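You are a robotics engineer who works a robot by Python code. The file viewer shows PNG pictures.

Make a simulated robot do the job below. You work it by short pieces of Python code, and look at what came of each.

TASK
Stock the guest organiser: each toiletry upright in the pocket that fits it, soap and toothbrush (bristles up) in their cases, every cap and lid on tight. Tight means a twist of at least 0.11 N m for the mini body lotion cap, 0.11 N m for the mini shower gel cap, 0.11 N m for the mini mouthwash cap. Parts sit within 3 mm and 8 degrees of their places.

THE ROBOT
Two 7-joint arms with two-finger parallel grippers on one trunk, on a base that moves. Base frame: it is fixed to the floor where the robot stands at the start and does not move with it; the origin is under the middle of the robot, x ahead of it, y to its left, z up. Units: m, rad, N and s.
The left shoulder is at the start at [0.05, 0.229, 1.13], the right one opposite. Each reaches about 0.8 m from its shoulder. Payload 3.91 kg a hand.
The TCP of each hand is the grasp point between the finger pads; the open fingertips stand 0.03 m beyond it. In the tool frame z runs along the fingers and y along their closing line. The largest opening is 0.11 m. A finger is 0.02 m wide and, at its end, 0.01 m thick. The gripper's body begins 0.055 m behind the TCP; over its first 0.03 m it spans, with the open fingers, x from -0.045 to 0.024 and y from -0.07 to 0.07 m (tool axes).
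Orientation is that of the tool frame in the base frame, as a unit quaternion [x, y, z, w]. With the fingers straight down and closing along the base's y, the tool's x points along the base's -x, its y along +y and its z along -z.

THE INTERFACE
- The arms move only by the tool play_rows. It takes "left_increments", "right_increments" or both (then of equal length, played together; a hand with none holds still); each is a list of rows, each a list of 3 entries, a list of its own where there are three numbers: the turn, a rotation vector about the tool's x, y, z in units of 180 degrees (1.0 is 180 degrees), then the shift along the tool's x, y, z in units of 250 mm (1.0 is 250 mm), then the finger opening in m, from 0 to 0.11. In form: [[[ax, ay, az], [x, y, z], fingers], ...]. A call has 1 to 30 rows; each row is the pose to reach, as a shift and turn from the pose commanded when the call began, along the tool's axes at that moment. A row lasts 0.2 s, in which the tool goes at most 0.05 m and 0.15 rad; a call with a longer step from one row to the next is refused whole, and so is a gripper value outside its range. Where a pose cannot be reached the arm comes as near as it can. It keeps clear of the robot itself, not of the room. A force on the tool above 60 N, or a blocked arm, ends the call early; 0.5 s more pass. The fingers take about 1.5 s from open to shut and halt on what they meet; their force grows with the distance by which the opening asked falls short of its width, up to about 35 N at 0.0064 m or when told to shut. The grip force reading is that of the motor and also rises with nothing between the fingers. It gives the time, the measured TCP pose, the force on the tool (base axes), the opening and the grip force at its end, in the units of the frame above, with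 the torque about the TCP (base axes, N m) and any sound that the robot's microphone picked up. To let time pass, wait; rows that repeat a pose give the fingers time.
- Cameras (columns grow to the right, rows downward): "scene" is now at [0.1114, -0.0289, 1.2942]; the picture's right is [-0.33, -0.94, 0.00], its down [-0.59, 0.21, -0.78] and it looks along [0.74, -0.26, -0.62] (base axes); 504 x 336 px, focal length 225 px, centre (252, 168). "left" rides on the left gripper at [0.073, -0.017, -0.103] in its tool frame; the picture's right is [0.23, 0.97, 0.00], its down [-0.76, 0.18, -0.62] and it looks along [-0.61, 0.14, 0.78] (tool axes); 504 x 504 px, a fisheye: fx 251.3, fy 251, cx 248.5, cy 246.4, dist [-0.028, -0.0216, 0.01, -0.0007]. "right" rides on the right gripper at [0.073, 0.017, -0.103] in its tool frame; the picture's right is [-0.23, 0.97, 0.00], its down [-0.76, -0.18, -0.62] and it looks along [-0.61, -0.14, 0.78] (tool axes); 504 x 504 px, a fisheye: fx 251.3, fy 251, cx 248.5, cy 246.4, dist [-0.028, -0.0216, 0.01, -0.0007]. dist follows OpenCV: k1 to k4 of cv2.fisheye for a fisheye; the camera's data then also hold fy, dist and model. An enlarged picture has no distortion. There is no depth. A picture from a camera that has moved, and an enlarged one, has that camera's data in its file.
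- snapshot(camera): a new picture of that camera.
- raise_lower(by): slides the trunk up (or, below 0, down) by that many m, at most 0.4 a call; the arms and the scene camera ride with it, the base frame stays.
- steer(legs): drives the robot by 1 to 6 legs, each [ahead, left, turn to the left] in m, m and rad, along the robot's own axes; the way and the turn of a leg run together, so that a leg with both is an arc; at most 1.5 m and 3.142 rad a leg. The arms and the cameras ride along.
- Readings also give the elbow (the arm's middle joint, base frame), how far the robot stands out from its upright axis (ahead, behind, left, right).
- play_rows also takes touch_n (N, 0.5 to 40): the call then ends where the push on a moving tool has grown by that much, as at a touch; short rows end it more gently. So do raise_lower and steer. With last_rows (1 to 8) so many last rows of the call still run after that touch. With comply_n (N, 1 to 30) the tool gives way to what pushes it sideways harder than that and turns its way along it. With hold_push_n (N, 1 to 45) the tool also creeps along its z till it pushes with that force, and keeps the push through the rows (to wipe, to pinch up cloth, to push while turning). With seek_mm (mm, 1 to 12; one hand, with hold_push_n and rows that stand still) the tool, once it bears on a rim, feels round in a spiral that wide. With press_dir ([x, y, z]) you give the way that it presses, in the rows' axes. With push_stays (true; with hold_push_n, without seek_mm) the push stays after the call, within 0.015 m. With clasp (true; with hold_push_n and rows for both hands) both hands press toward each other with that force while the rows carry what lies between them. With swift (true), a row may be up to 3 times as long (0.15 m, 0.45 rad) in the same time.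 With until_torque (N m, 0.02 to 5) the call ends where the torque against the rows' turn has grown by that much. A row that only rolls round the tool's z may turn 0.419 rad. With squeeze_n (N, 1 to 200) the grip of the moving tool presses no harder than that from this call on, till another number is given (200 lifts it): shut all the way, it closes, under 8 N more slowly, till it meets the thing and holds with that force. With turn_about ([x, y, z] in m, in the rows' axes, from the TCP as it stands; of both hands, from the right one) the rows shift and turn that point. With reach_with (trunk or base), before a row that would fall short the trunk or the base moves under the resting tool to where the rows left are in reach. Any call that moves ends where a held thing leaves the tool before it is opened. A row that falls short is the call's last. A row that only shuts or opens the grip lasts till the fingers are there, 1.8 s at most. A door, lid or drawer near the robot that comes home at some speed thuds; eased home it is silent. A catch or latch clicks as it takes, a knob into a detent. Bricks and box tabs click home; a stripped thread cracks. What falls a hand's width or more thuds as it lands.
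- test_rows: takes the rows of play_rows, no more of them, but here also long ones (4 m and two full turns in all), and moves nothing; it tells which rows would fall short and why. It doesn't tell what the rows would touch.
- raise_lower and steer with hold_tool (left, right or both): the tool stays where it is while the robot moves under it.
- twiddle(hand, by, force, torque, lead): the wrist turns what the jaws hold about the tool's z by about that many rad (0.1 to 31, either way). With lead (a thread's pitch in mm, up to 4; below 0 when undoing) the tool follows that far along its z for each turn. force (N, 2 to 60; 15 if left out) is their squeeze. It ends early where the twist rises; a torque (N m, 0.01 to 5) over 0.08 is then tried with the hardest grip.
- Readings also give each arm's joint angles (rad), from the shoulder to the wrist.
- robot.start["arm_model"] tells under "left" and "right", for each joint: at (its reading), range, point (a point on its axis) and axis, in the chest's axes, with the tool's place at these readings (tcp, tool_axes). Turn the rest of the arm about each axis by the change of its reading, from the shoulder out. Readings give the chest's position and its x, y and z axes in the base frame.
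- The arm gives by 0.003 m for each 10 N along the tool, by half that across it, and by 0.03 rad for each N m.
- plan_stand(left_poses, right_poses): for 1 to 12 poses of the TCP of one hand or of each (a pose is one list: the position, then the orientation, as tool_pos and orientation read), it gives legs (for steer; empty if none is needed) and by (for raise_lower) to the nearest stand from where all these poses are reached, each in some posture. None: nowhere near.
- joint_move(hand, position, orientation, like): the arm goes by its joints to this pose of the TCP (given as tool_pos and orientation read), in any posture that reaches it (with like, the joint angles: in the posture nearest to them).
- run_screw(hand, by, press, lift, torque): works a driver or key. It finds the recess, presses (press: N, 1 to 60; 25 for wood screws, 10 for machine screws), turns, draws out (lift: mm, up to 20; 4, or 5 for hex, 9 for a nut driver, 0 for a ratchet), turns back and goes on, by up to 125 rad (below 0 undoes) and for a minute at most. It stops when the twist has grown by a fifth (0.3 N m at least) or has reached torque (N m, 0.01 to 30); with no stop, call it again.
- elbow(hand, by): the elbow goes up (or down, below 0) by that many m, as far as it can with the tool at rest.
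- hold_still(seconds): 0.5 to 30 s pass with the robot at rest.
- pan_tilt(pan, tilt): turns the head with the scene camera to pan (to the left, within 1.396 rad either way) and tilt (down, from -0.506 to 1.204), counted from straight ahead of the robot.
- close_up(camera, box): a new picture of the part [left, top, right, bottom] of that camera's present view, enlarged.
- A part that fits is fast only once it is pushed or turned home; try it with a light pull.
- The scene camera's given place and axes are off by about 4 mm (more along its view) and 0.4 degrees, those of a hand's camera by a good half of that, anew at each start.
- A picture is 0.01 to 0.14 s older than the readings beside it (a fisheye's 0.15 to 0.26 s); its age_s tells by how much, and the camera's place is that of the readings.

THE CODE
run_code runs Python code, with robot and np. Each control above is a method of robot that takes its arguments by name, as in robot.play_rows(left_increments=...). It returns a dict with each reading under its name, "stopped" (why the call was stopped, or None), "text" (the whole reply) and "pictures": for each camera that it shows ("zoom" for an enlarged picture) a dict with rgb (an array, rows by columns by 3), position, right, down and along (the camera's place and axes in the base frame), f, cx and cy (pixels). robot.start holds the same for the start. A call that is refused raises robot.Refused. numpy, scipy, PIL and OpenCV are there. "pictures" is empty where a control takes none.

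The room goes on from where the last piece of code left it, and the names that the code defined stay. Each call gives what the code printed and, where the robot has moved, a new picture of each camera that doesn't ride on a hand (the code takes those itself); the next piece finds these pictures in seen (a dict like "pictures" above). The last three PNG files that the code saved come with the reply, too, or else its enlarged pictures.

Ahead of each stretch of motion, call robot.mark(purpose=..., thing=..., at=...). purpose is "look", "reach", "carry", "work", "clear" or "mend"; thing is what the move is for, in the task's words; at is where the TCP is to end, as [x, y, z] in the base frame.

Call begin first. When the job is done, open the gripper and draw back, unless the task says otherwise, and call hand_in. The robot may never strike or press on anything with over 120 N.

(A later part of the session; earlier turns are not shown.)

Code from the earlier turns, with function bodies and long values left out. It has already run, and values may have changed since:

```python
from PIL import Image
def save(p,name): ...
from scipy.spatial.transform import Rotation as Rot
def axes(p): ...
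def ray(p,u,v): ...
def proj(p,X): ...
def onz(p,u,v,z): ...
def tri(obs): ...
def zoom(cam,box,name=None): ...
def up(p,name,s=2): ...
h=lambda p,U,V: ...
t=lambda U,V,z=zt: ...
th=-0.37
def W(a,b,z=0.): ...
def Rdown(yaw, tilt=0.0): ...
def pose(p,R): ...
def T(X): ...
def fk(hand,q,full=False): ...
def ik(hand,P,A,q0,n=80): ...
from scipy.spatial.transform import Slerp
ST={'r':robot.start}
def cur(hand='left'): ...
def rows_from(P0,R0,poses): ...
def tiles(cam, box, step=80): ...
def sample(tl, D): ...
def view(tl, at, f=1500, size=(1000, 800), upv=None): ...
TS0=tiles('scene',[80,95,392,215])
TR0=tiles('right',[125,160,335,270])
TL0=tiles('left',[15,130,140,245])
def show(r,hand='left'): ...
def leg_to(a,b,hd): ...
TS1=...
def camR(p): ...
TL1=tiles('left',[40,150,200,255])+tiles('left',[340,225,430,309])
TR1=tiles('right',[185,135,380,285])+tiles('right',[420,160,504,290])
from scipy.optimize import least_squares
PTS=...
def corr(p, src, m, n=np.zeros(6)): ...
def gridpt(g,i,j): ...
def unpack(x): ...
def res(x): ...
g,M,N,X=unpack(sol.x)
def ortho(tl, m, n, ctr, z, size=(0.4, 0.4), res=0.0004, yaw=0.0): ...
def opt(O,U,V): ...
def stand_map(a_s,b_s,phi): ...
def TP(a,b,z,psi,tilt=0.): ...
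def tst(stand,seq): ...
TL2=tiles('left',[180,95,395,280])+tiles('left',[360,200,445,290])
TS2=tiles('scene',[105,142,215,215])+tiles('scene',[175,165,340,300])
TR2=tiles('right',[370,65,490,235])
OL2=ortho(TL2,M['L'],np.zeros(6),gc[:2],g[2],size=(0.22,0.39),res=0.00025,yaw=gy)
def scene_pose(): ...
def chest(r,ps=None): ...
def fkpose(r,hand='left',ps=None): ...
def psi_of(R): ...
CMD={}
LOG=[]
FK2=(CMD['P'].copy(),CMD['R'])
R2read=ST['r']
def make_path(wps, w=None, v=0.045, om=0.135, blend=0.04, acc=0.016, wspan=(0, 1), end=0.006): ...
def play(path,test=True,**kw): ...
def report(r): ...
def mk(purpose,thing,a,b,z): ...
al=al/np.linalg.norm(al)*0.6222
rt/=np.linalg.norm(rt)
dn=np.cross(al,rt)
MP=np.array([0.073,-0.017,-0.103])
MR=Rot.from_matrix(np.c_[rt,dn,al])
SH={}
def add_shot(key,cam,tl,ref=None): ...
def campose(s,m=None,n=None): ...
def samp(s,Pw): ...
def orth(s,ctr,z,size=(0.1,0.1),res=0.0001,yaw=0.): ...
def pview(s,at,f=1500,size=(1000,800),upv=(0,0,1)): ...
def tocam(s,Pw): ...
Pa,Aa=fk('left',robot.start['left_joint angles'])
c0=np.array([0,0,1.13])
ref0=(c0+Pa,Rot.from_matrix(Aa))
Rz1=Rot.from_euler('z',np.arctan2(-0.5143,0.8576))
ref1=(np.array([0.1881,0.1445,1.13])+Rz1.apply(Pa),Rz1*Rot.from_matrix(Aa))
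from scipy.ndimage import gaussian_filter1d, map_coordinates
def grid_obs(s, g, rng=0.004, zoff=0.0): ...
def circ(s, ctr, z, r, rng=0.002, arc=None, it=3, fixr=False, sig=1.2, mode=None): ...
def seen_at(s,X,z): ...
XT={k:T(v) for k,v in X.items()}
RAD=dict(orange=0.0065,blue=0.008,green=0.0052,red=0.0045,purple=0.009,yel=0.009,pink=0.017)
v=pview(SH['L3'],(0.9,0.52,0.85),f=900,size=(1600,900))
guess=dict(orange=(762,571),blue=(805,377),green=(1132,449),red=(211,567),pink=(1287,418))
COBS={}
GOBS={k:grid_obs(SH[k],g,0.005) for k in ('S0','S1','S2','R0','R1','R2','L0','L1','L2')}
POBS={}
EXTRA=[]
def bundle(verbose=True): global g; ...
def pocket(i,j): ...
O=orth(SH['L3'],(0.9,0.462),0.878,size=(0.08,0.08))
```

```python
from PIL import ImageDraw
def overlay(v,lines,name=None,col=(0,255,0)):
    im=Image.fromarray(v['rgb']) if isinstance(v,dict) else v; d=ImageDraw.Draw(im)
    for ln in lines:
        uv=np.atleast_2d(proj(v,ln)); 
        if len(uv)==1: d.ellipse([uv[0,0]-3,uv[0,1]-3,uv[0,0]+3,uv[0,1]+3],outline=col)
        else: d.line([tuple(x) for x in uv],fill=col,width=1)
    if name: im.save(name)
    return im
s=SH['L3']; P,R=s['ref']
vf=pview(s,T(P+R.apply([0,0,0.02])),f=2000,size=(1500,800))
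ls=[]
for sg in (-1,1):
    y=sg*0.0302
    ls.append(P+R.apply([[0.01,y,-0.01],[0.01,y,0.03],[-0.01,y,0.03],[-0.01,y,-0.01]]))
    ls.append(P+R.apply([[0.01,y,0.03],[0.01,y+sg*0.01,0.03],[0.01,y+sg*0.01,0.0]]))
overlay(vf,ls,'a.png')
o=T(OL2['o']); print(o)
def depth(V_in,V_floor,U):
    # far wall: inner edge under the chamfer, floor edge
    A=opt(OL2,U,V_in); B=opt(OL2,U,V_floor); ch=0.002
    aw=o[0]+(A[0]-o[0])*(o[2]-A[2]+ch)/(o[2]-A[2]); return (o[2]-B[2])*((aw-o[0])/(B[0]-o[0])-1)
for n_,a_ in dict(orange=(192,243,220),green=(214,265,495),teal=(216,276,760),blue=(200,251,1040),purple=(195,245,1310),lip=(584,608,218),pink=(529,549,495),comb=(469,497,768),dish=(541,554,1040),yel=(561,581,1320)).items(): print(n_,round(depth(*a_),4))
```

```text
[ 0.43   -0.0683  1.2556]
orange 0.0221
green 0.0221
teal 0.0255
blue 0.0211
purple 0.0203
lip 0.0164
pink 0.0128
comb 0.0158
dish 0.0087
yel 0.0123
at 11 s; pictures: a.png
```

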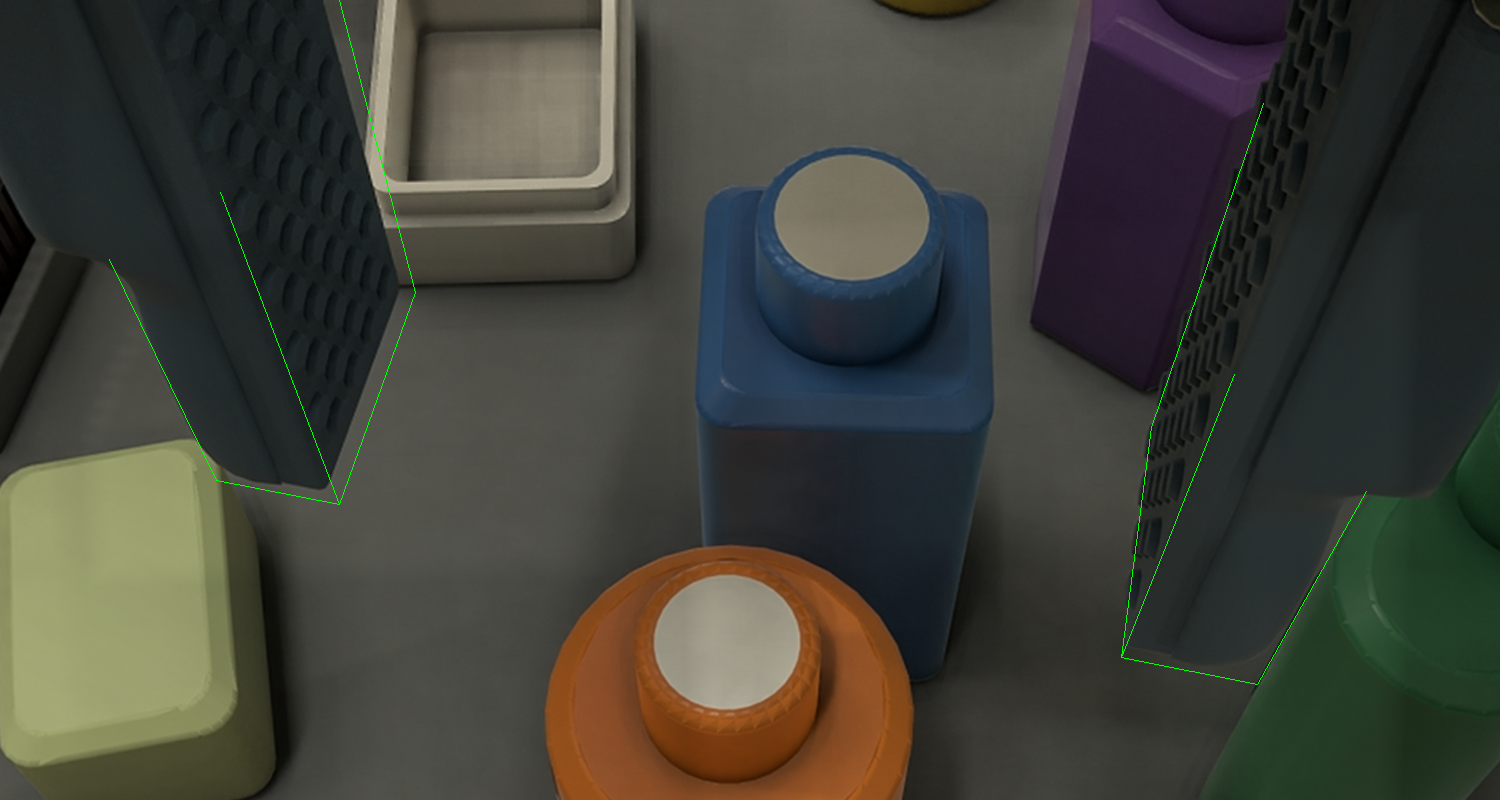

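```python
FING=[(np.array([0.0095,0.0305,0.0297]),tocam(s,ray(vf,326,488)[0]+ray(vf,326,488)[1])[0]),(np.array([-0.0095,0.0305,0.0297]),tocam(s,ray(vf,398,281)[0]+ray(vf,398,281)[1])[0]),(np.array([0.0095,-0.0305,0.0297]),tocam(s,ray(vf,1128,648)[0]+ray(vf,1128,648)[1])[0])]
def fing_res(gg,MM,XX):
    o=MP+MR.apply(MM['L'][:3]); Rc=MR*Rot.from_rotvec(MM['L'][3:])
    return np.concatenate([np.cross(Rc.inv().apply(p-o),c)/0.0004 for p,c in FING])
print(fing_res(g,M,None)); EXTRA[:]=[fing_res]; bundle(False); print(fing_res(g,M,None),M['L']*1e3,T(g[:3]),XT['orange'])
def grip(w,sq=None,**kw):
    if sq: kw['squeeze_n']=sq
    r=robot.play_rows(left_increments=[[[0,0,0],[0,0,0],float(w)]],**kw); CMD['w']=w; report(r); return r
c=XT['orange']
mk('reach','shampoo bottle',c[0],c[1],0.872)
r=play(make_path([(c[0],c[1],0.93,90),(c[0],c[1],0.872,90)],w=0.052))
r=grip(0.0,15)
if 0.033<r['left_width']<0.040:
    pk=pocket(0,0); print(pk)
    mk('carry','shampoo bottle',pk[0],pk[1],0.913)
    r=play(make_path([(c[0],c[1]-0.004,0.935,90),(0.80,0.2,0.945,92),(pk[0],pk[1],0.945,94.8),(pk[0],pk[1],0.913,94.8)],blend=[0.04,0.15,0.03]))
    pL=robot.snapshot(camera='left')['pictures']['left']; up(pL,'a.png')
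```

```text
[-1.8605  1.9484  0.7419 -3.201   2.3103  0.7148 -0.8565 -0.1476 -0.2132]
[ 0.0919  0.4173  0.0575 -0.8319  0.8933  0.2088  0.7482 -0.2417  0.0851] [ 0.8185  1.1813 -1.368  -4.3015  0.9459 -0.2728] [ 0.6596 -0.1448  0.834 ] [0.8978 0.4624 0.8942]
stop: stopped in row 5 (left hand): the force on the tool passed its limit at 70 N (the readings are from after the stop); the commanded pose is now the measured one | T [0.9051 0.4626 0.9244] yawT 90.1 zaxis [ 0.061  0.007 -0.998] w 0.0525 gf 0.1 F [-0.3, 0.1, 5.2] Tq [-0.02, -0.13, 0.05]
   q [1.691, 2.053, -1.649, 1.504, -1.655, 1.539, -1.243] elbow [0.604 0.539 1.108] chest [0.2574 0.15   1.1245] base [0.2974, 0.0428, -1.244] clock 12.8
   fk [0.9045 0.4623 0.924 ] fk-cmd mm [ 6.76 -0.14 52.05] mrad [  7.3 -61.9   2.7] | read-fk mm [0.55 0.31 0.35] mrad [-0.2  1.3 -1.4]
    ["left joints allow a turn about the tool's z of: [1.745, -4.189]", 'stops so far: 1, the hardest at 70 N', 'stopped in row 5 (left hand): the force on the tool passed its limit at 70 N (the readings are from after the stop); the commanded pose is now the measured one']
stop: None | T [0.904  0.461  0.9288] yawT 90.2 zaxis [ 0.061  0.007 -0.998] w 0.0 gf 11.8 F [0.0, -0.4, 12.3] Tq [0.04, -0.07, 0.01]
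   q [1.691, 2.051, -1.63, 1.504, -1.656, 1.562, -1.241] elbow [0.604 0.536 1.104] chest [0.2575 0.1503 1.1224] base [0.2974, 0.0428, -1.244] clock 15.6
   fk [0.9034 0.4617 0.9278] fk-cmd mm [ 5.62 -0.71 55.85] mrad [  8.4 -58.1   4.4] | read-fk mm [ 0.6  -0.73  0.95] mrad [-1.3 -2.4 -1.5]
    ["left joints allow a turn about the tool's z of: [1.745, -4.189]", 'stops so far: 1, the hardest at 70 N']
at 16 s; hardest force stop 70 N; pictures: scene
```

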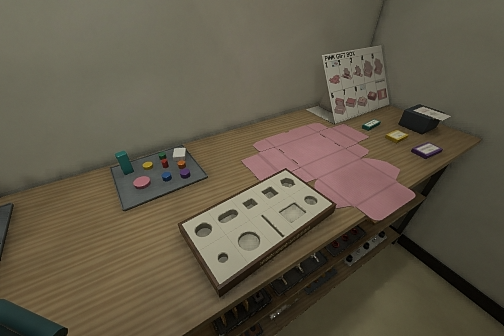

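```python
print(r['text'])
pL=robot.snapshot(camera='left')['pictures']['left']; up(pL,'a.png')
add_shot('L4','L',tiles('left',[130,110,380,300]),ST['fk'])
save(pview(SH['L4'],(0.9,0.47,0.88),f=1100,size=(1400,1000)),'b.png')
for p in make_path([(c[0],c[1],0.93,90)],w=0.052): print(T(p[0]))
print([ (T(l[1]),l[0]) for l in LOG])
```

```text
clock: 15.6
left_tool_pos: [1.0095, 0.1029, 0.9288]
left_orientation: [-0.566, 0.824, -0.023, 0.02]
left_ft_force: [0.0, -0.4, 12.3]
left_mean force: [0.67, -0.15, 7.06]
left_ft_torque: [0.04, -0.07, 0.01]
left_width: 0.0
left_gripper_force: 11.8
left_joint angles: [1.691, 2.051, -1.63, 1.504, -1.656, 1.562, -1.241]
left_elbow: [0.7572, 0.2811, 1.1042]
right_tool_pos: [0.1398, -0.4079, 1.1548]
right_orientation: [0.582, 0.813, 0.0, 0.002]
right_ft_force: [0.4, 0.2, 0.1]
right_mean force: [-0.1, 0.11, -0.09]
right_ft_torque: [0.03, -0.03, 0.01]
right_width: 0.1101
right_gripper_force: 0.0
right_joint angles: [-0.307, 2.285, 0.665, 1.826, -0.855, 1.614, -2.52]
right_elbow: [-0.0945, -0.2234, 1.3189]
left joints allow a turn about the tool's z of: [1.745, -4.189]
trunk travel left (down, up): [-0.346, 0.157]
robot x, y, heading: [0.2974, 0.0428, -1.244]
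stands out: [0.428, 0.295, 0.75, 0.532]
chest position: [0.2944, 0.047, 1.1224]
chest axes: [[0.3225, -0.9466, 0.0004], [0.9466, 0.3225, 0.0015], [-0.0016, -0.0001, 1.0]]
head pan, tilt: [0.298, 0.67]
stops so far: 1, the hardest at 70 N
[0.8978 0.4624 0.8848]
[0.8978 0.4624 0.9101]
[0.8978 0.4624 0.9252]
[0.8978 0.4624 0.93  ]
[(array([0.9   , 0.4615, 0.965 ]), 10.8), (array([0.8978, 0.4624, 0.872 ]), 12.8), (array([0.8978, 0.4624, 0.872 ]), 15.6)]
at 16 s; pictures: a.png, b.png
```

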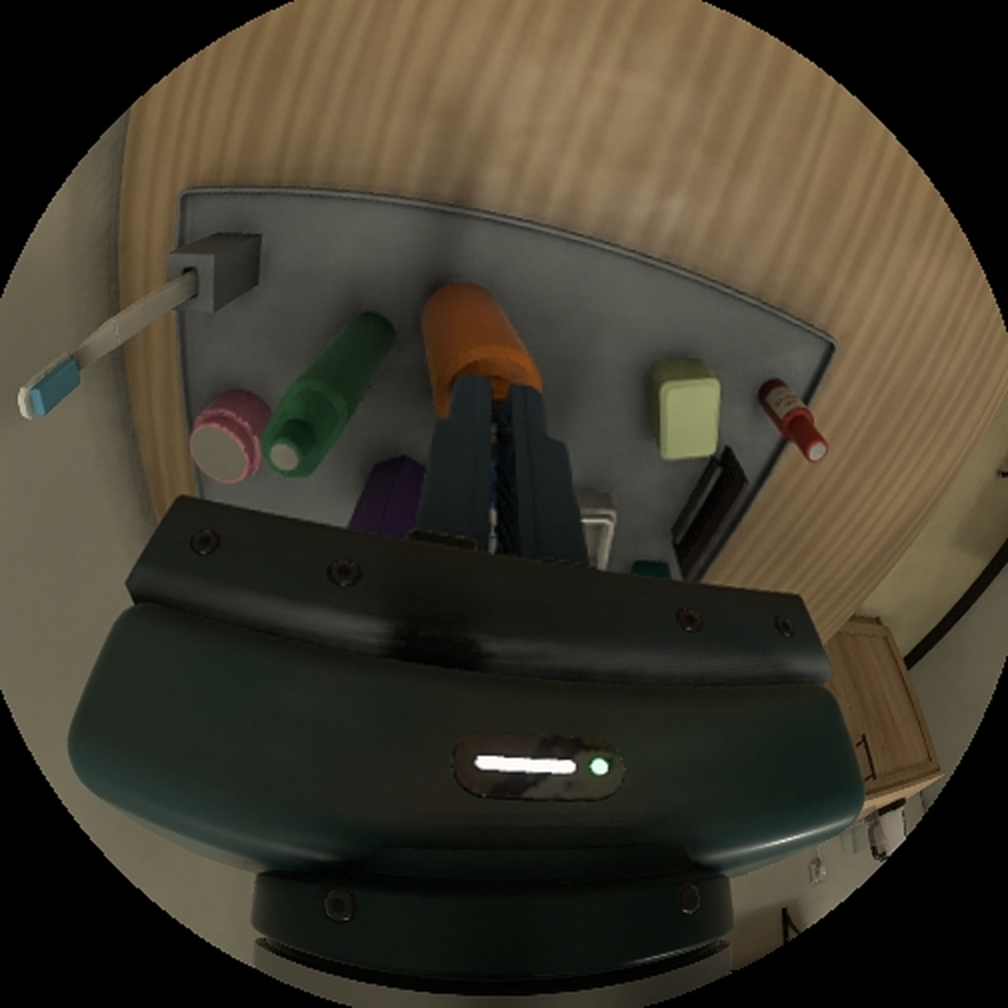

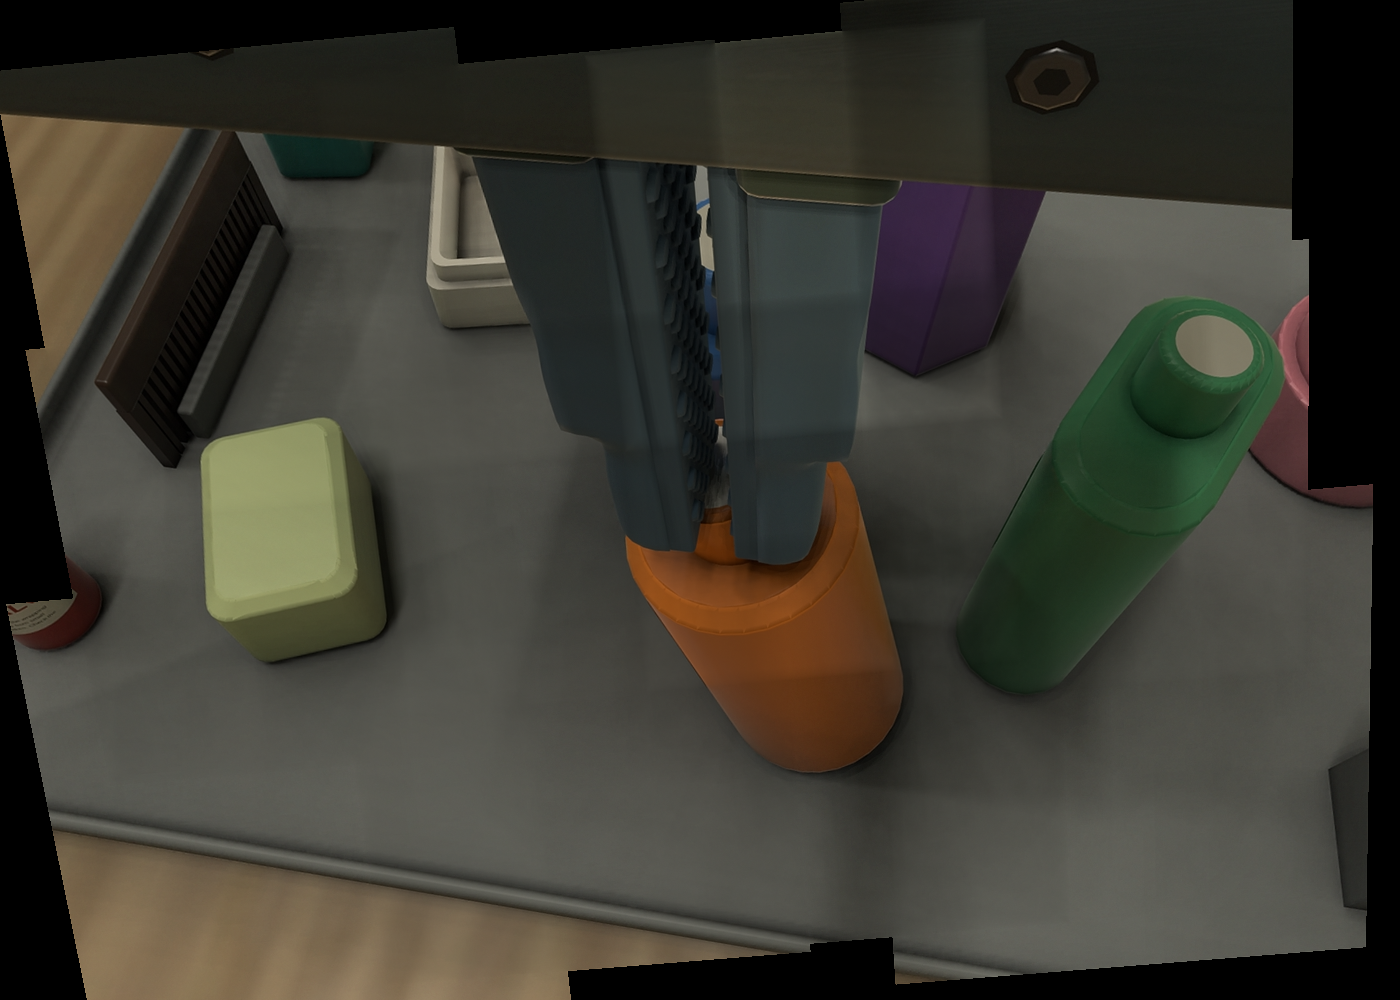

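```python
A_=orth(SH['L3'],(0.9,0.47),0.803,size=(0.24,0.14),res=0.0002); B_=orth(SH['L4'],(0.9,0.47),0.803,size=(0.24,0.14),res=0.0002)
Image.fromarray(np.hstack([A_['rgb'],B_['rgb']])).save('a.png')
print(circ(SH['L3'],(0.898,0.4624),0.804,0.018,rng=0.004,arc=(200,330),mode='sat'))
print(circ(SH['L4'],(0.923,0.4624),0.804,0.018,rng=0.006,arc=(-110,30),mode='sat'))
print(circ(SH['L4'],XT['green'],XT['green'][2],0.006,rng=0.003,mode='sat'),XT['green'])
Pf,Rf=ST['fk']; print('tip',T(Pf+Rf.apply([0,0,0.03])))
```

```text
(array([0.8973, 0.4628, 0.804 ]), np.float64(0.02065709682504755), 0.10936458952768607, 0.3181818181818182)
(array([0.9224, 0.4723, 0.804 ]), np.float64(0.02345689701562471), 0.13239832702630142, 0.5319148936170213)
(array([0.9737, 0.499 , 0.8985]), np.float64(0.005826766151045932), 0.02585736975656646, 1.0) [0.9756 0.5004 0.8985]
tip [0.9051 0.462  0.8979]
at 16 s; pictures: a.png
```

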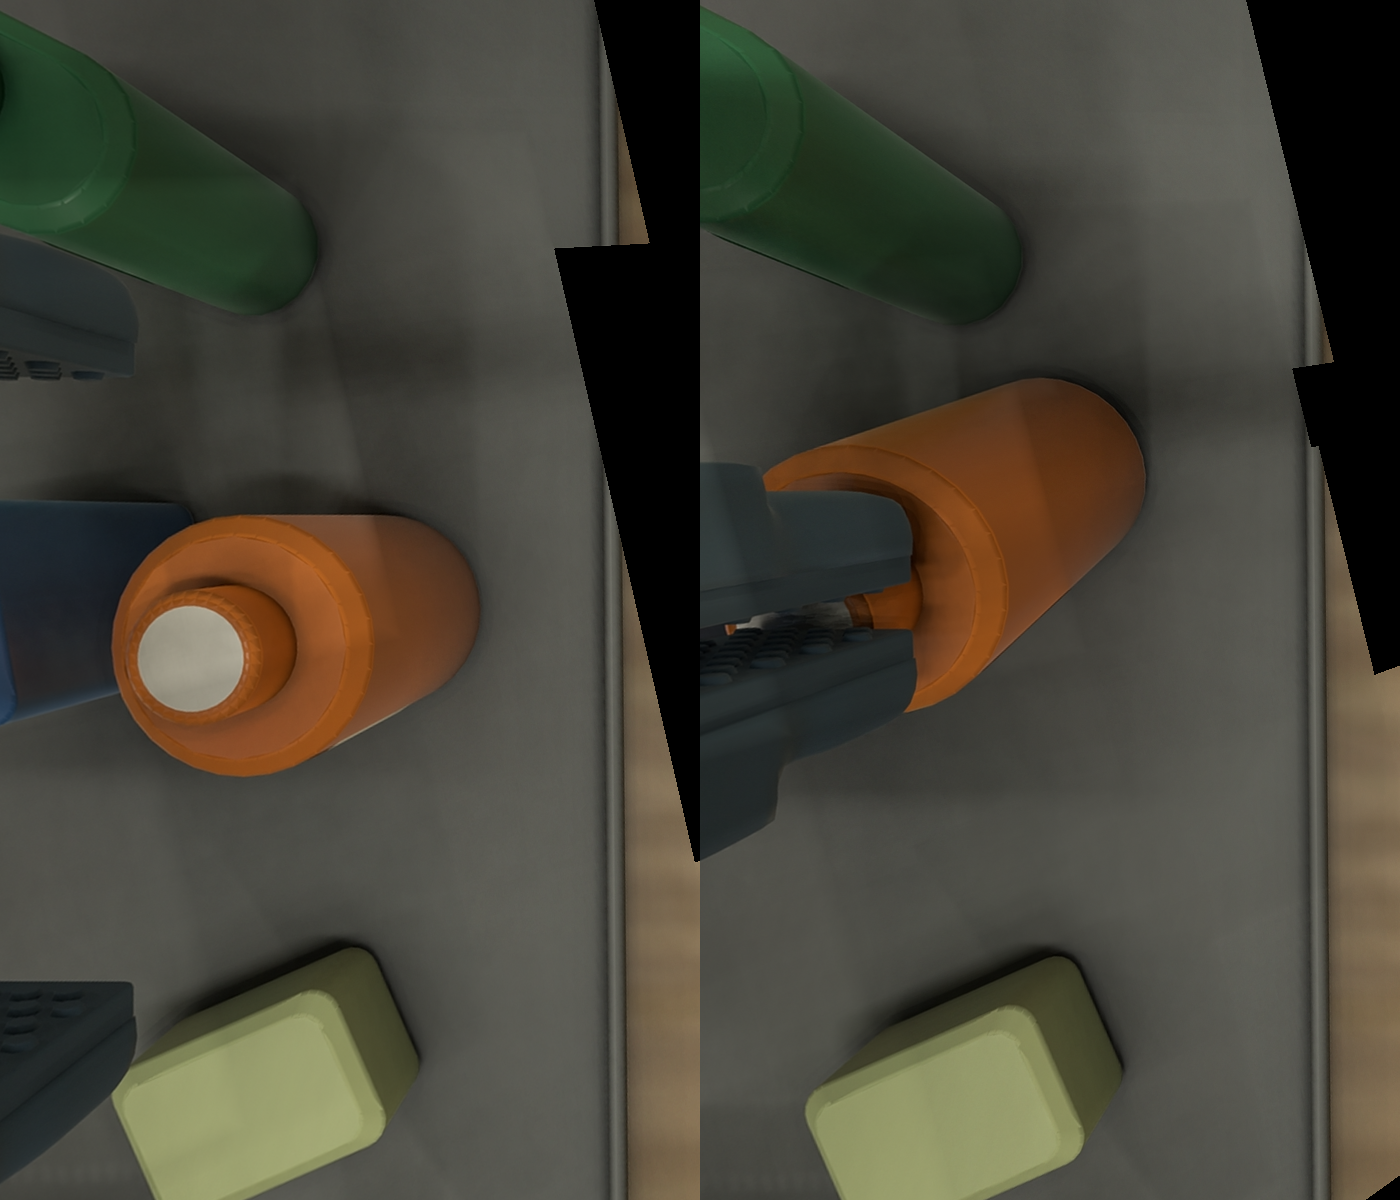

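```python
CMD['P'],CMD['R']=LOG[1][3].copy(),LOG[1][4]; CMD['w']=0.0; CMD['psi']=90.
p0=T(CMD['P']); print(p0)
mk('mend','shampoo bottle',p0[0]+0.021,p0[1]+0.006,0.95)
pth=[(W(*(p0+np.array([0.020,0.006,0])*f)),CMD['R'],0.0,90.) for f in (0.12,0.3,0.5,0.7,0.87,1.0,1.0)]
pth+=[(W(*(p0+np.array([0.020,0.006,dz]))),CMD['R'],0.0,90.) for dz in (0.003,0.009)]
R1_=Rdown(th+np.pi/2); sl=Slerp([0,1],Rot.concatenate([CMD['R'],R1_]))
pth+=[(W(*(p0+np.array([0.0205,0.006,dz]))),sl(f),w_,90.) for dz,f,w_ in ((0.017,0.3,0.0),(0.024,0.6,0.06),(0.029,0.85,0.06),(0.031,1,0.06))]
r=play(pth)
add_shot('L5','L',tiles('left',[130,110,380,270]),ST['fk'])
save(pview(SH['L5'],(0.9,0.47,0.88),f=1100,size=(1400,1000)),'a.png')
```

```text
[0.9045 0.4623 0.924 ]
stop: None | T [0.9248 0.4668 0.9552] yawT 89.8 zaxis [-0.008 -0.004 -1.   ] w 0.0597 gf 0.1 F [-0.1, 0.5, -0.7] Tq [0.01, -0.02, 0.0]
   q [1.656, 1.943, -1.532, 1.319, -1.625, 1.684, -1.33] elbow [0.632 0.522 1.114] chest [0.2579 0.1503 1.1218] base [0.2975, 0.0428, -1.244] clock 18.6
   fk [0.9251 0.4684 0.9552] fk-cmd mm [0.07 0.1  0.19] mrad [-3.8  7.8 -4.5] | read-fk mm [-0.31 -1.57 -0.04] mrad [-0.6  0.   0.2]
    ["left joints allow a turn about the tool's z of: [1.571, -4.363]", 'stops so far: 1, the hardest at 70 N']
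at 19 s; pictures: scene, a.png
```

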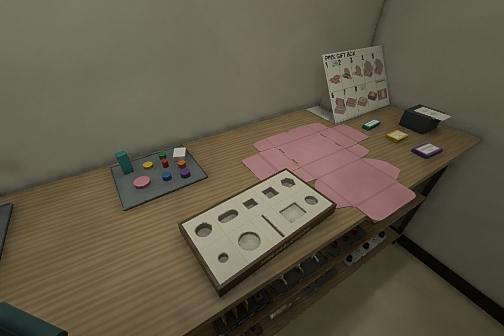

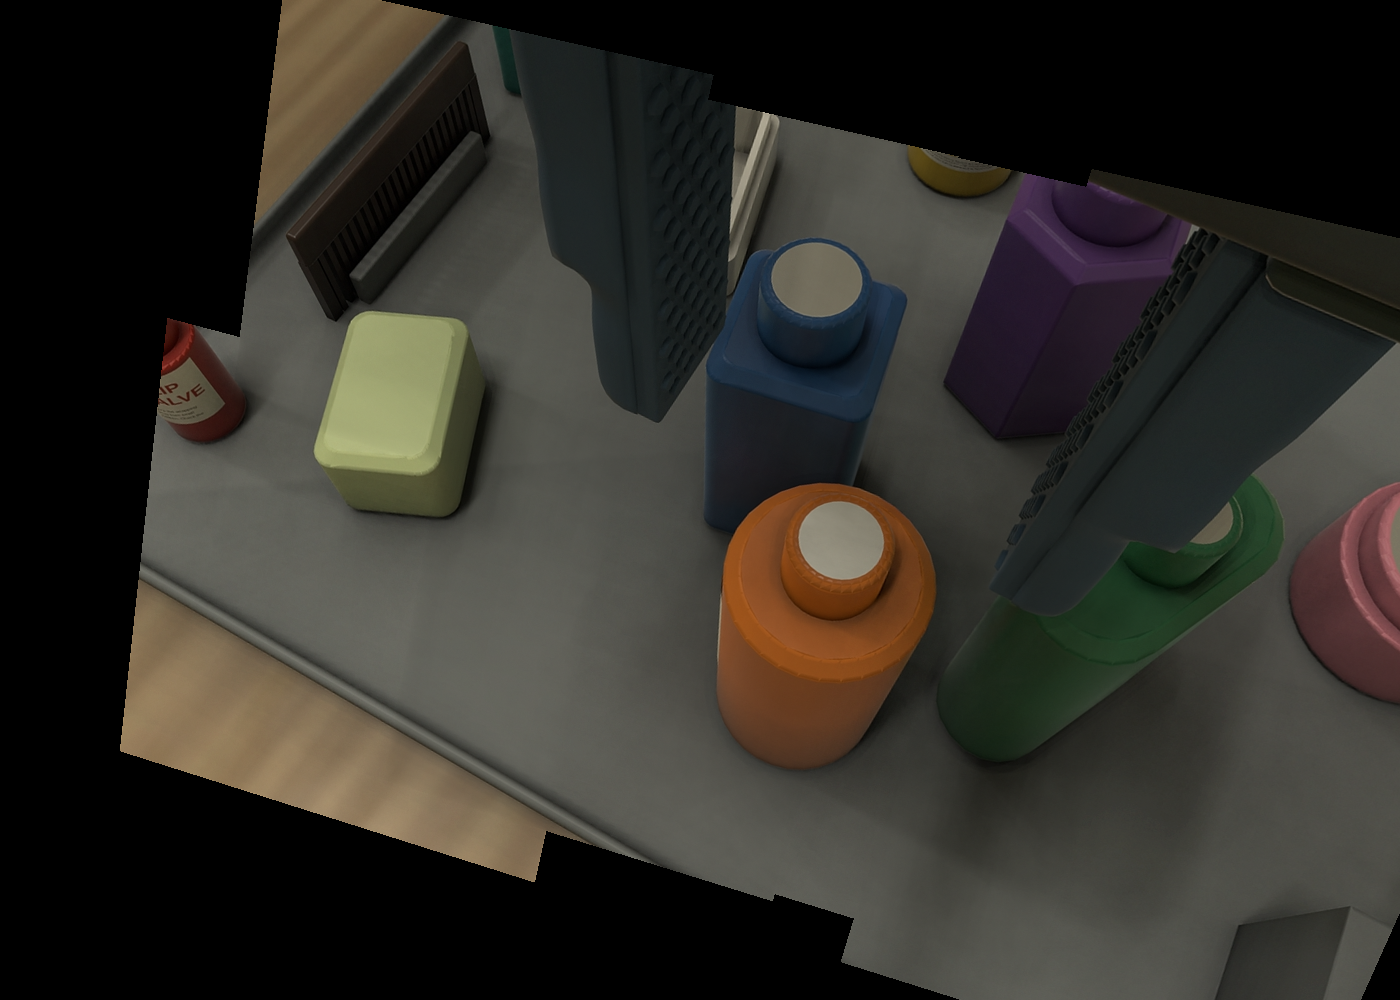

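```python
c2,Rc2=chest(R2read,TS2[0]); HP=Rc2.inv().apply(np.array(TS2[0]['position'])-c2); HR=Rc2.inv()*camR(TS2[0])
def chest(r=None,ps=None):
    ps=ps or scene_pose(); Rc=camR(ps)*HR.inv(); return np.array(ps['position'])-Rc.apply(HP),Rc
print(chest()[0],chest()[1].as_rotvec(),r['chest axes'],r['chest position'])
ST['fk']=fkpose(r); s5=add_shot('L5','L',SH['L5']['tl'],ST['fk']); print(T(ST['fk'][0]))
print(circ(s5,XT['blue'],XT['blue'][2],0.0086,mode='sat'),XT['blue'])
o=circ(s5,(0.926,0.468),XT['orange'][2],0.007,rng=0.004,mode='sat'); print(o)
A_=orth(SH['L3'],(0.945,0.51),0.879,size=(0.16,0.16),res=0.0002); B_=orth(s5,(0.945,0.51),0.879,size=(0.16,0.16),res=0.0002)
Image.fromarray(np.hstack([A_['rgb'],B_['rgb']])).save('a.png')
```

```text
[0.2952 0.0473 1.1218] [ 0.0003  0.0003 -1.2424] [[0.3225, -0.9466, -0.0001], [0.9466, 0.3225, 0.0], [0.0, 0.0, 1.0]] [0.2948, 0.0469, 1.1218]
[0.925  0.4685 0.9553]
(array([0.8995, 0.5155, 0.8924]), np.float64(0.008605561480725417), 0.02422902794108882, 1.0) [0.9001 0.5152 0.8924]
(array([0.927 , 0.4693, 0.8942]), np.float64(0.007022704742579679), 0.0072050924528666085, 1.0)
at 19 s; pictures: a.png
```

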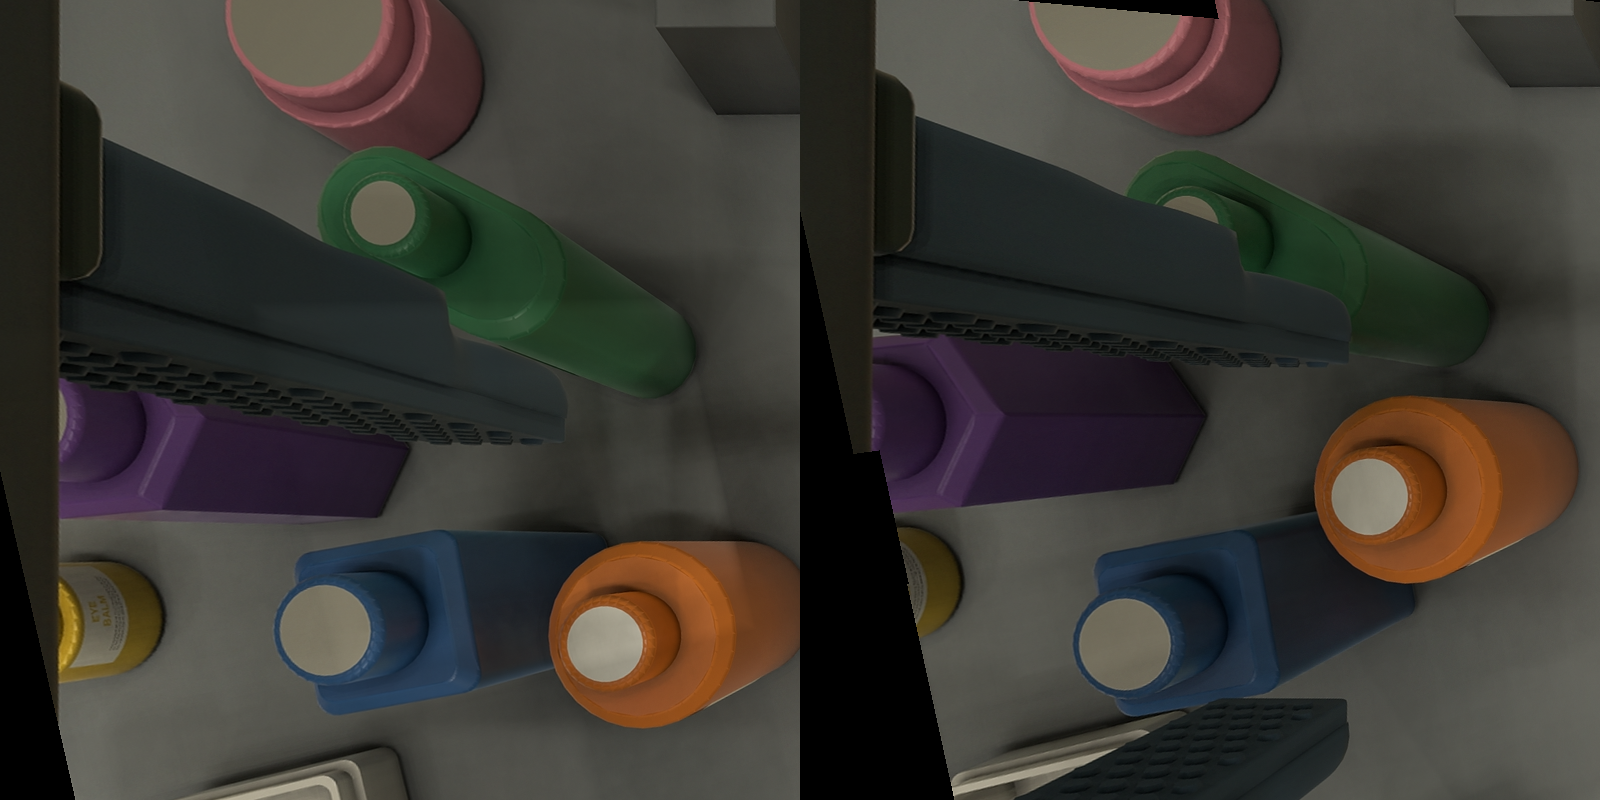

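```python
XT['orange_pick']=o[0].copy()
def resync(f=1.0,pos=True):
    Pf,Rf=ST['fk']; CMD['R']=Rot.from_rotvec((Rf*CMD['R'].inv()).as_rotvec()*f)*CMD['R']
    if pos: CMD['P']=Pf.copy()
    CMD['psi']=psi_of(CMD['R'])
_play=play
def play(path,**kw):
    r=_play(path,**kw)
    if r is not None and r['stopped']:
        CMD['P'],CMD['R']=cur(); CMD['P'],CMD['R']=ST['fk'][0].copy(),ST['fk'][1]; CMD['psi']=psi_of(CMD['R'])
    return r
def ok(r): return r is not None and not r['stopped']
resync(0.7,False)
c=XT['orange_pick']
mk('reach','shampoo bottle',c[0],c[1],0.872)
r=play(make_path([(c[0],c[1],0.93,76),(c[0],c[1],0.872,76)],w=0.05,blend=0.01,v=0.02,om=0.1),touch_n=8)
if ok(r):
    r=grip(0.0,15)
    if 0.033<r['left_width']<0.040:
        pk=pocket(0,0); print(pk)
        mk('carry','shampoo bottle',pk[0],pk[1],0.913)
        r=play(make_path([(c[0],c[1]-0.008,0.935,76),(0.81,0.2,0.945,88),(pk[0],pk[1],0.945,94.8),(pk[0],pk[1],0.913,94.8)],blend=[0.04,0.15,0.03]))
pL=robot.snapshot(camera='left')['pictures']['left']; up(pL,'a.png')
```

```text
stop: None | T [0.927  0.4695 0.8708] yawT 76.1 zaxis [ 0.  0. -1.] w 0.0503 gf 0.1 F [0.0, 0.4, 0.3] Tq [0.01, 0.0, -0.05]
   q [1.634, 1.932, -1.791, 1.297, -1.548, 1.41, -1.576] elbow [0.635 0.519 1.111] chest [0.2593 0.1506 1.1206] base [0.2975, 0.0428, -1.244] clock 22.3
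   fk [0.9272 0.4698 0.8719] fk-cmd mm [ 0.21  0.5  -0.07] mrad [-0.2  0.6  1.1] | read-fk mm [-0.22 -0.34 -1.13] mrad [ 0.3 -0.6  1.1]
    ["left joints allow a turn about the tool's z of: [1.396, -4.538]", 'stops so far: 1, the hardest at 70 N']
stop: None | T [0.9271 0.4695 0.8707] yawT 76.1 zaxis [ 0.  0. -1.] w 0.0376 gf 13.4 F [-0.1, 0.9, 0.7] Tq [-0.01, 0.02, 0.0]
   q [1.634, 1.932, -1.791, 1.297, -1.548, 1.41, -1.576] elbow [0.635 0.519 1.111] chest [0.2593 0.1506 1.1206] base [0.2975, 0.0428, -1.244] clock 23.4
   fk [0.9272 0.4698 0.8719] fk-cmd mm [ 0.21  0.5  -0.07] mrad [-0.2  0.6  1.1] | read-fk mm [-0.13 -0.3  -1.23] mrad [ 0.3 -0.6  1.1]
    ["left joints allow a turn about the tool's z of: [1.396, -4.538]", 'stops so far: 1, the hardest at 70 N']
[ 0.6925 -0.0017  0.834 ]
stop: None | T [ 0.6912 -0.0023  0.9138] yawT 94.7 zaxis [ 0.002 -0.001 -1.   ] w 0.0375 gf 13.2 F [-0.4, -0.4, -0.9] Tq [-0.02, -0.04, -0.01]
   q [1.632, 1.018, -1.696, 2.07, -1.58, 1.492, 0.435] elbow [0.774 0.288 1.129] chest [0.2594 0.1506 1.1201] base [0.2975, 0.0428, -1.244] clock 26.9
   fk [ 0.6914 -0.0023  0.9135] fk-cmd mm [-1.16 -0.6   0.54] mrad [ 0.2 -2.2 -0.9] | read-fk mm [-0.17 -0.05  0.26] mrad [-1.2  0.5 -1.1]
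    ["left joints allow a turn about the tool's z of: [3.316, -2.443]", 'stops so far: 1, the hardest at 70 N']
at 27 s; pictures: scene, a.png
```

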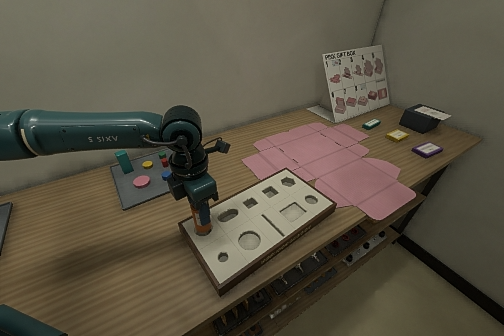

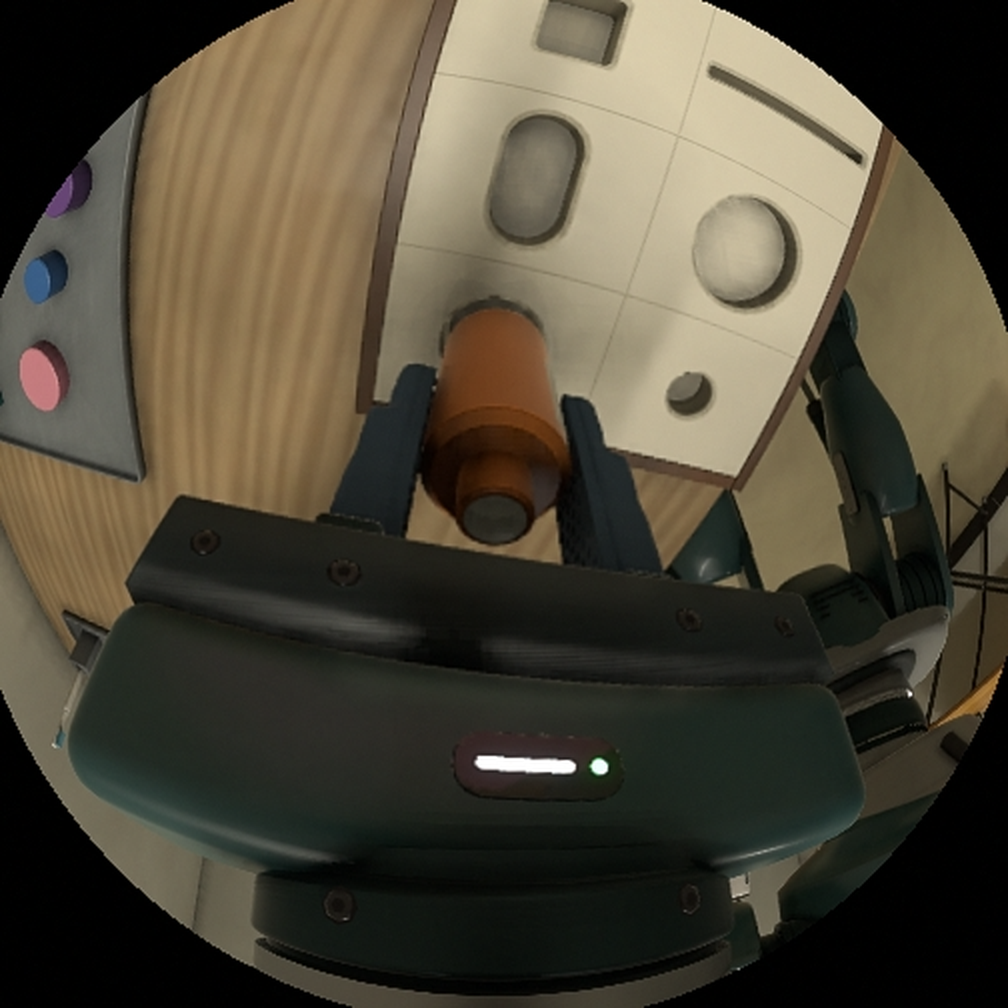

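```python
s=add_shot('L6','L',tiles('left',[175,20,440,285]),ST['fk'])
GOBS['L6']=grid_obs(s,g,0.004); print(len(GOBS['L6']))
c_=circ(SH['L5'],XT['blue'],XT['blue'][2],0.0086,mode='sat'); POBS['blue'].append(('L5',tocam(SH['L5'],W(*c_[0]))[0],0.0003))
bundle()
P,R=s['ref']; ztop=XT['orange'][2]+(0.9135-0.8719)
o=circ(s,T(P),ztop,0.007,mode='sat'); print('neck',o,'in tool',R.inv().apply(W(*o[0])-P)*1e3,'pocket',pocket(0,0))
def ring(c,r,z=None,n=60):
    an=np.linspace(0,2*np.pi,n+1); return np.array([W(c[0]+r*np.cos(a),c[1]+r*np.sin(a),c[2] if z is None else z) for a in an])
v=pview(s,(0.6925,-0.002,0.86),f=2200,size=(1000,1200))
overlay(v,[ring(pocket(0,0),0.0215),ring(o[0],0.0188,ztop-0.0905),ring(o[0],0.0188,ztop-0.017)],'a.png')
```

```text
31
rms 0.42979836352552553 grid [ 0.6593 -0.1448  0.8326] 4.797721531525045 [0.0895 0.07  ] sd [0.2747 0.2851 0.6062 0.7349 1.     0.0534]
S [ 0.5566  0.6131  3.5929 -0.7295 -4.8116 -8.0479]
L [ 0.511   1.5426 -2.0608 -2.5825  2.1202  0.1136]
R [ 1.4914 -3.4924  6.4838  2.5179  0.7516 -1.5642]
sd L [0.2178 0.2888 0.5544 0.7537 0.7111 0.6925]
L0 [ 0.34 -0.03  0.19 -0.31  0.62  0.15]
L1 [ 0.37 -0.2   0.05  0.13  0.9  -0.41]
L2 [-0.15 -0.18  0.87 -0.09 -0.54 -0.57]
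L3 [ 0.34 -0.13  0.08  0.05  0.39  0.7 ]
L5 [-0.27 -0.17  0.01  0.25 -0.41 -0.03]
L6 [-0.48  0.75 -1.36 -0.18 -0.65  0.23]
R0 [ 0.66 -0.38  0.36  0.66  1.17  0.75]
R1 [-0.45  0.07 -0.53 -0.54  1.19 -1.59]
R2 [ 0.21 -0.69  0.63  1.   -2.02  0.15]
S0 [-0.01  0.02  0.04 -0.05 -0.05 -0.01]
S1 [-0.24  0.08 -0.13 -0.04 -0.24  0.05]
S2 [ 0.24 -0.09  0.1   0.08  0.27 -0.06]
c_yel [1.0577 0.052  0.8135]
c_pink [0.9775 0.0873 0.8136]
c_blue [0.9633 0.0143 0.8183]
c_red [1.0298 0.0005 0.8262]
c_green [ 1.085  -0.0049  0.8188]
c_orange [ 0.9995 -0.0474  0.8183]
c_purple [ 0.9463 -0.0408  0.8184]
c_teal [1.0686 0.1145 0.8752]
c_white [ 1.0618 -0.0612  0.8202]
brush [1.0485 0.4578 0.955 ]
soap [0.8099 0.4813 0.83  ]
dish [0.8335 0.5839 0.8226]
combR [0.763  0.4999 0.8392]
holderFR [1.0376 0.4432 0.802 ]
corner [1.1621 0.7577 0.7892]
orange [0.8973 0.4629 0.8929]
blue [0.8997 0.516  0.8913]
green [0.9761 0.5015 0.8968]
red [0.7545 0.4603 0.8591]
neck (array([ 0.6909, -0.0005,  0.9345]), np.float64(0.0072681754483724685), 0.016688771826606365, 1.0) in tool [ -1.7464   0.281  -20.9996] pocket [ 0.6922 -0.0014  0.8326]
at 27 s; pictures: a.png
```

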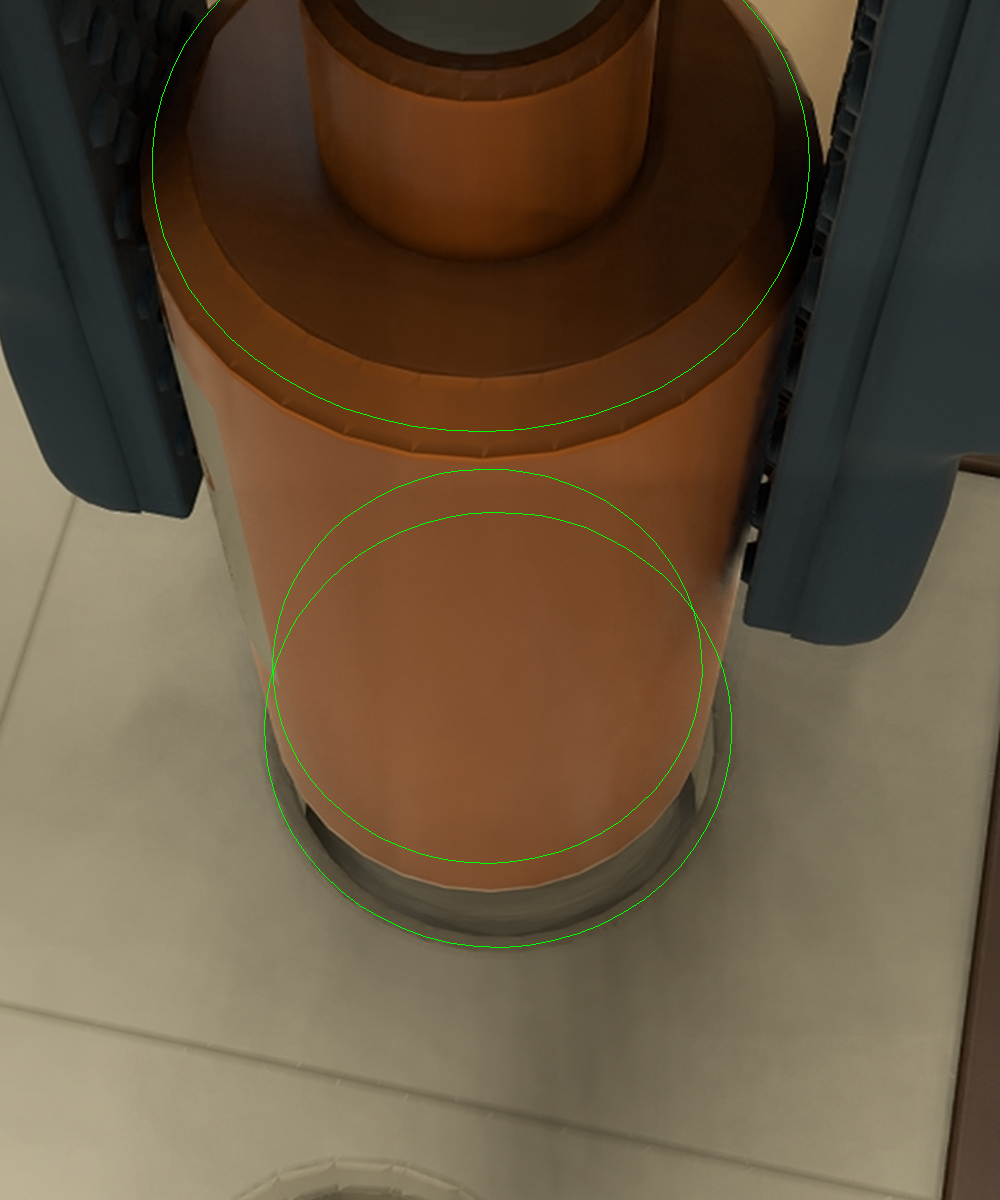

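```python
def line(to,step=0.005,w=None,psi=None):
    p0=T(CMD['P']); to=np.array(to,float); n=max(1,int(np.ceil(np.linalg.norm(to-p0)/step)))
    return [(W(*(p0+(to-p0)*(k+1)/n)),CMD['R'],CMD['w'] if w is None else w,CMD['psi']) for k in range(n)]
def insert(xy,z_end,touch=5,first=0.004,step=0.005,psi=None):
    # sidestep in the first rows, then straight down till touch
    p0=T(CMD['P']); pth=[]; z=p0[2]; R_=CMD['R'] if psi is None else Rot.from_euler('z',np.radians(psi-CMD['psi']))*CMD['R']; ps=CMD['psi'] if psi is None else psi
    z-=first; pth.append((W(xy[0],xy[1],z),R_,CMD['w'],ps))
    n=max(1,int(np.ceil((z-z_end)/step)))
    pth+=[(W(xy[0],xy[1],z+(z_end-z)*(k+1)/n),R_,CMD['w'],ps) for k in range(n)]
    return play(pth,touch_n=touch)
mk('carry','shampoo bottle',0.6922,-0.0014,0.881)
r=insert((0.6927,-0.0011),0.875)
```

```text
stop: stopped in row 8 (left hand): the force on the tool changed by as much as was asked; the commanded pose now lies on the row's line, as far along as the tool got | T [ 0.6947 -0.0019  0.8823] yawT 94.7 zaxis [ 0.003 -0.002 -1.   ] w 0.0375 gf 13.1 F [0.6, 1.2, 0.4] Tq [0.02, 0.01, -0.02]
   q [1.564, 1.016, -1.724, 2.058, -1.651, 1.433, 0.431] elbow [0.775 0.283 1.117] chest [0.2589 0.1511 1.1198] base [0.2974, 0.0428, -1.244] clock 29.1
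   fk [ 0.6927 -0.0011  0.8818] fk-cmd mm [0.04 0.04 6.81] mrad [ 0.4 -2.2 -2.5] | read-fk mm [ 1.97 -0.86  0.49] mrad [-2.5 -1.2  0.5]
    ["left joints allow a turn about the tool's z of: [3.316, -2.443]", 'stops so far: 1, the hardest at 70 N', "stopped in row 8 (left hand): the force on the tool changed by as much as was asked; the commanded pose now lies on the row's line, as far along as the tool got"]
at 29 s; pictures: scene
```

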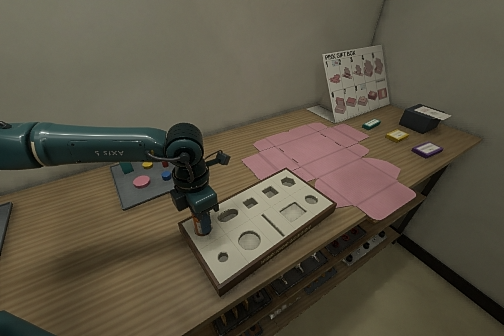

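```python
def play(path,**kw):
    start=CMD['P'].copy()
    r=_play(path,**kw)
    if r is not None and r['stopped']:
        Pf,Rf=ST['fk']
        if "row's line" in r['stopped']:
            pts=[start]+[np.array(p[0]) for p in path]; best=None
            for i in range(len(path)):
                d=pts[i+1]-pts[i]; t=np.clip((Pf-pts[i])@d/max(d@d,1e-12),0,1); e=np.linalg.norm(pts[i]+t*d-Pf)
                if best is None or e<best[0]: best=(e,pts[i]+t*d,i)
            CMD['P']=best[1]; CMD['R']=path[best[2]][1]; CMD['psi']=path[best[2]][3]
        else: CMD['P'],CMD['R']=Pf.copy(),Rf; CMD['psi']=psi_of(Rf)
    return r
CMD['P']=W(0.6927,-0.0011,0.8818); CMD['R']=Rdown(th+np.radians(94.8)); CMD['psi']=94.8
PLACED={'orange':0.8818-0.8719}
def here(): return T(CMD['P'])
mk('clear','shampoo bottle',0.6927,-0.0011,0.95)
r=grip(0.052)
c=XT['green']; p=here()
mk('reach','shower gel bottle',c[0],c[1],0.955)
r=play(make_path([(p[0],p[1],0.975,94.8),(0.82,0.2,0.975,80),(c[0],c[1],0.955,59)],w=0.045,blend=[0.025,0.15],wspan=(0.2,1)))
s=add_shot('L7','L',tiles('left',[60,110,380,275]),ST['fk'])
save(pview(s,(0.96,0.53,0.86),f=900,size=(1500,900)),'a.png')
```

```text
stop: None | T [ 0.6947 -0.0018  0.8822] yawT 94.7 zaxis [ 0.001 -0.003 -1.   ] w 0.0512 gf 0.1 F [0.8, 0.8, 0.0] Tq [-0.01, -0.02, -0.02]
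   q [1.564, 1.016, -1.724, 2.058, -1.651, 1.431, 0.431] elbow [0.775 0.283 1.117] chest [0.259  0.1511 1.1199] base [0.2975, 0.0428, -1.244] clock 29.7
   fk [ 0.6927 -0.0014  0.8819] fk-cmd mm [-0.01 -0.33  0.07] mrad [-1.4 -1.4 -2.4] | read-fk mm [ 1.98 -0.4   0.33] mrad [-1.3  0.7  0.5]
    ["left joints allow a turn about the tool's z of: [3.316, -2.443]", 'stops so far: 1, the hardest at 70 N']
stop: None | T [0.9751 0.5016 0.9552] yawT 59.3 zaxis [-0.007 -0.001 -1.   ] w 0.0449 gf 0.0 F [-0.3, 0.0, 0.4] Tq [-0.01, 0.0, 0.02]
   q [1.721, 1.756, -1.56, 0.906, -1.691, 1.686, -2.093] elbow [0.676 0.489 1.113] chest [0.2581 0.1509 1.1204] base [0.2975, 0.0428, -1.244] clock 33.6
   fk [0.9754 0.5016 0.955 ] fk-cmd mm [-0.7   0.11 -0.04] mrad [0.6 8.  3. ] | read-fk mm [-0.26 -0.08  0.24] mrad [-1.4 -0.9  1.6]
    ["left joints allow a turn about the tool's z of: [0.873, -5.061]", 'stops so far: 1, the hardest at 70 N']
at 34 s; pictures: scene, a.png
```

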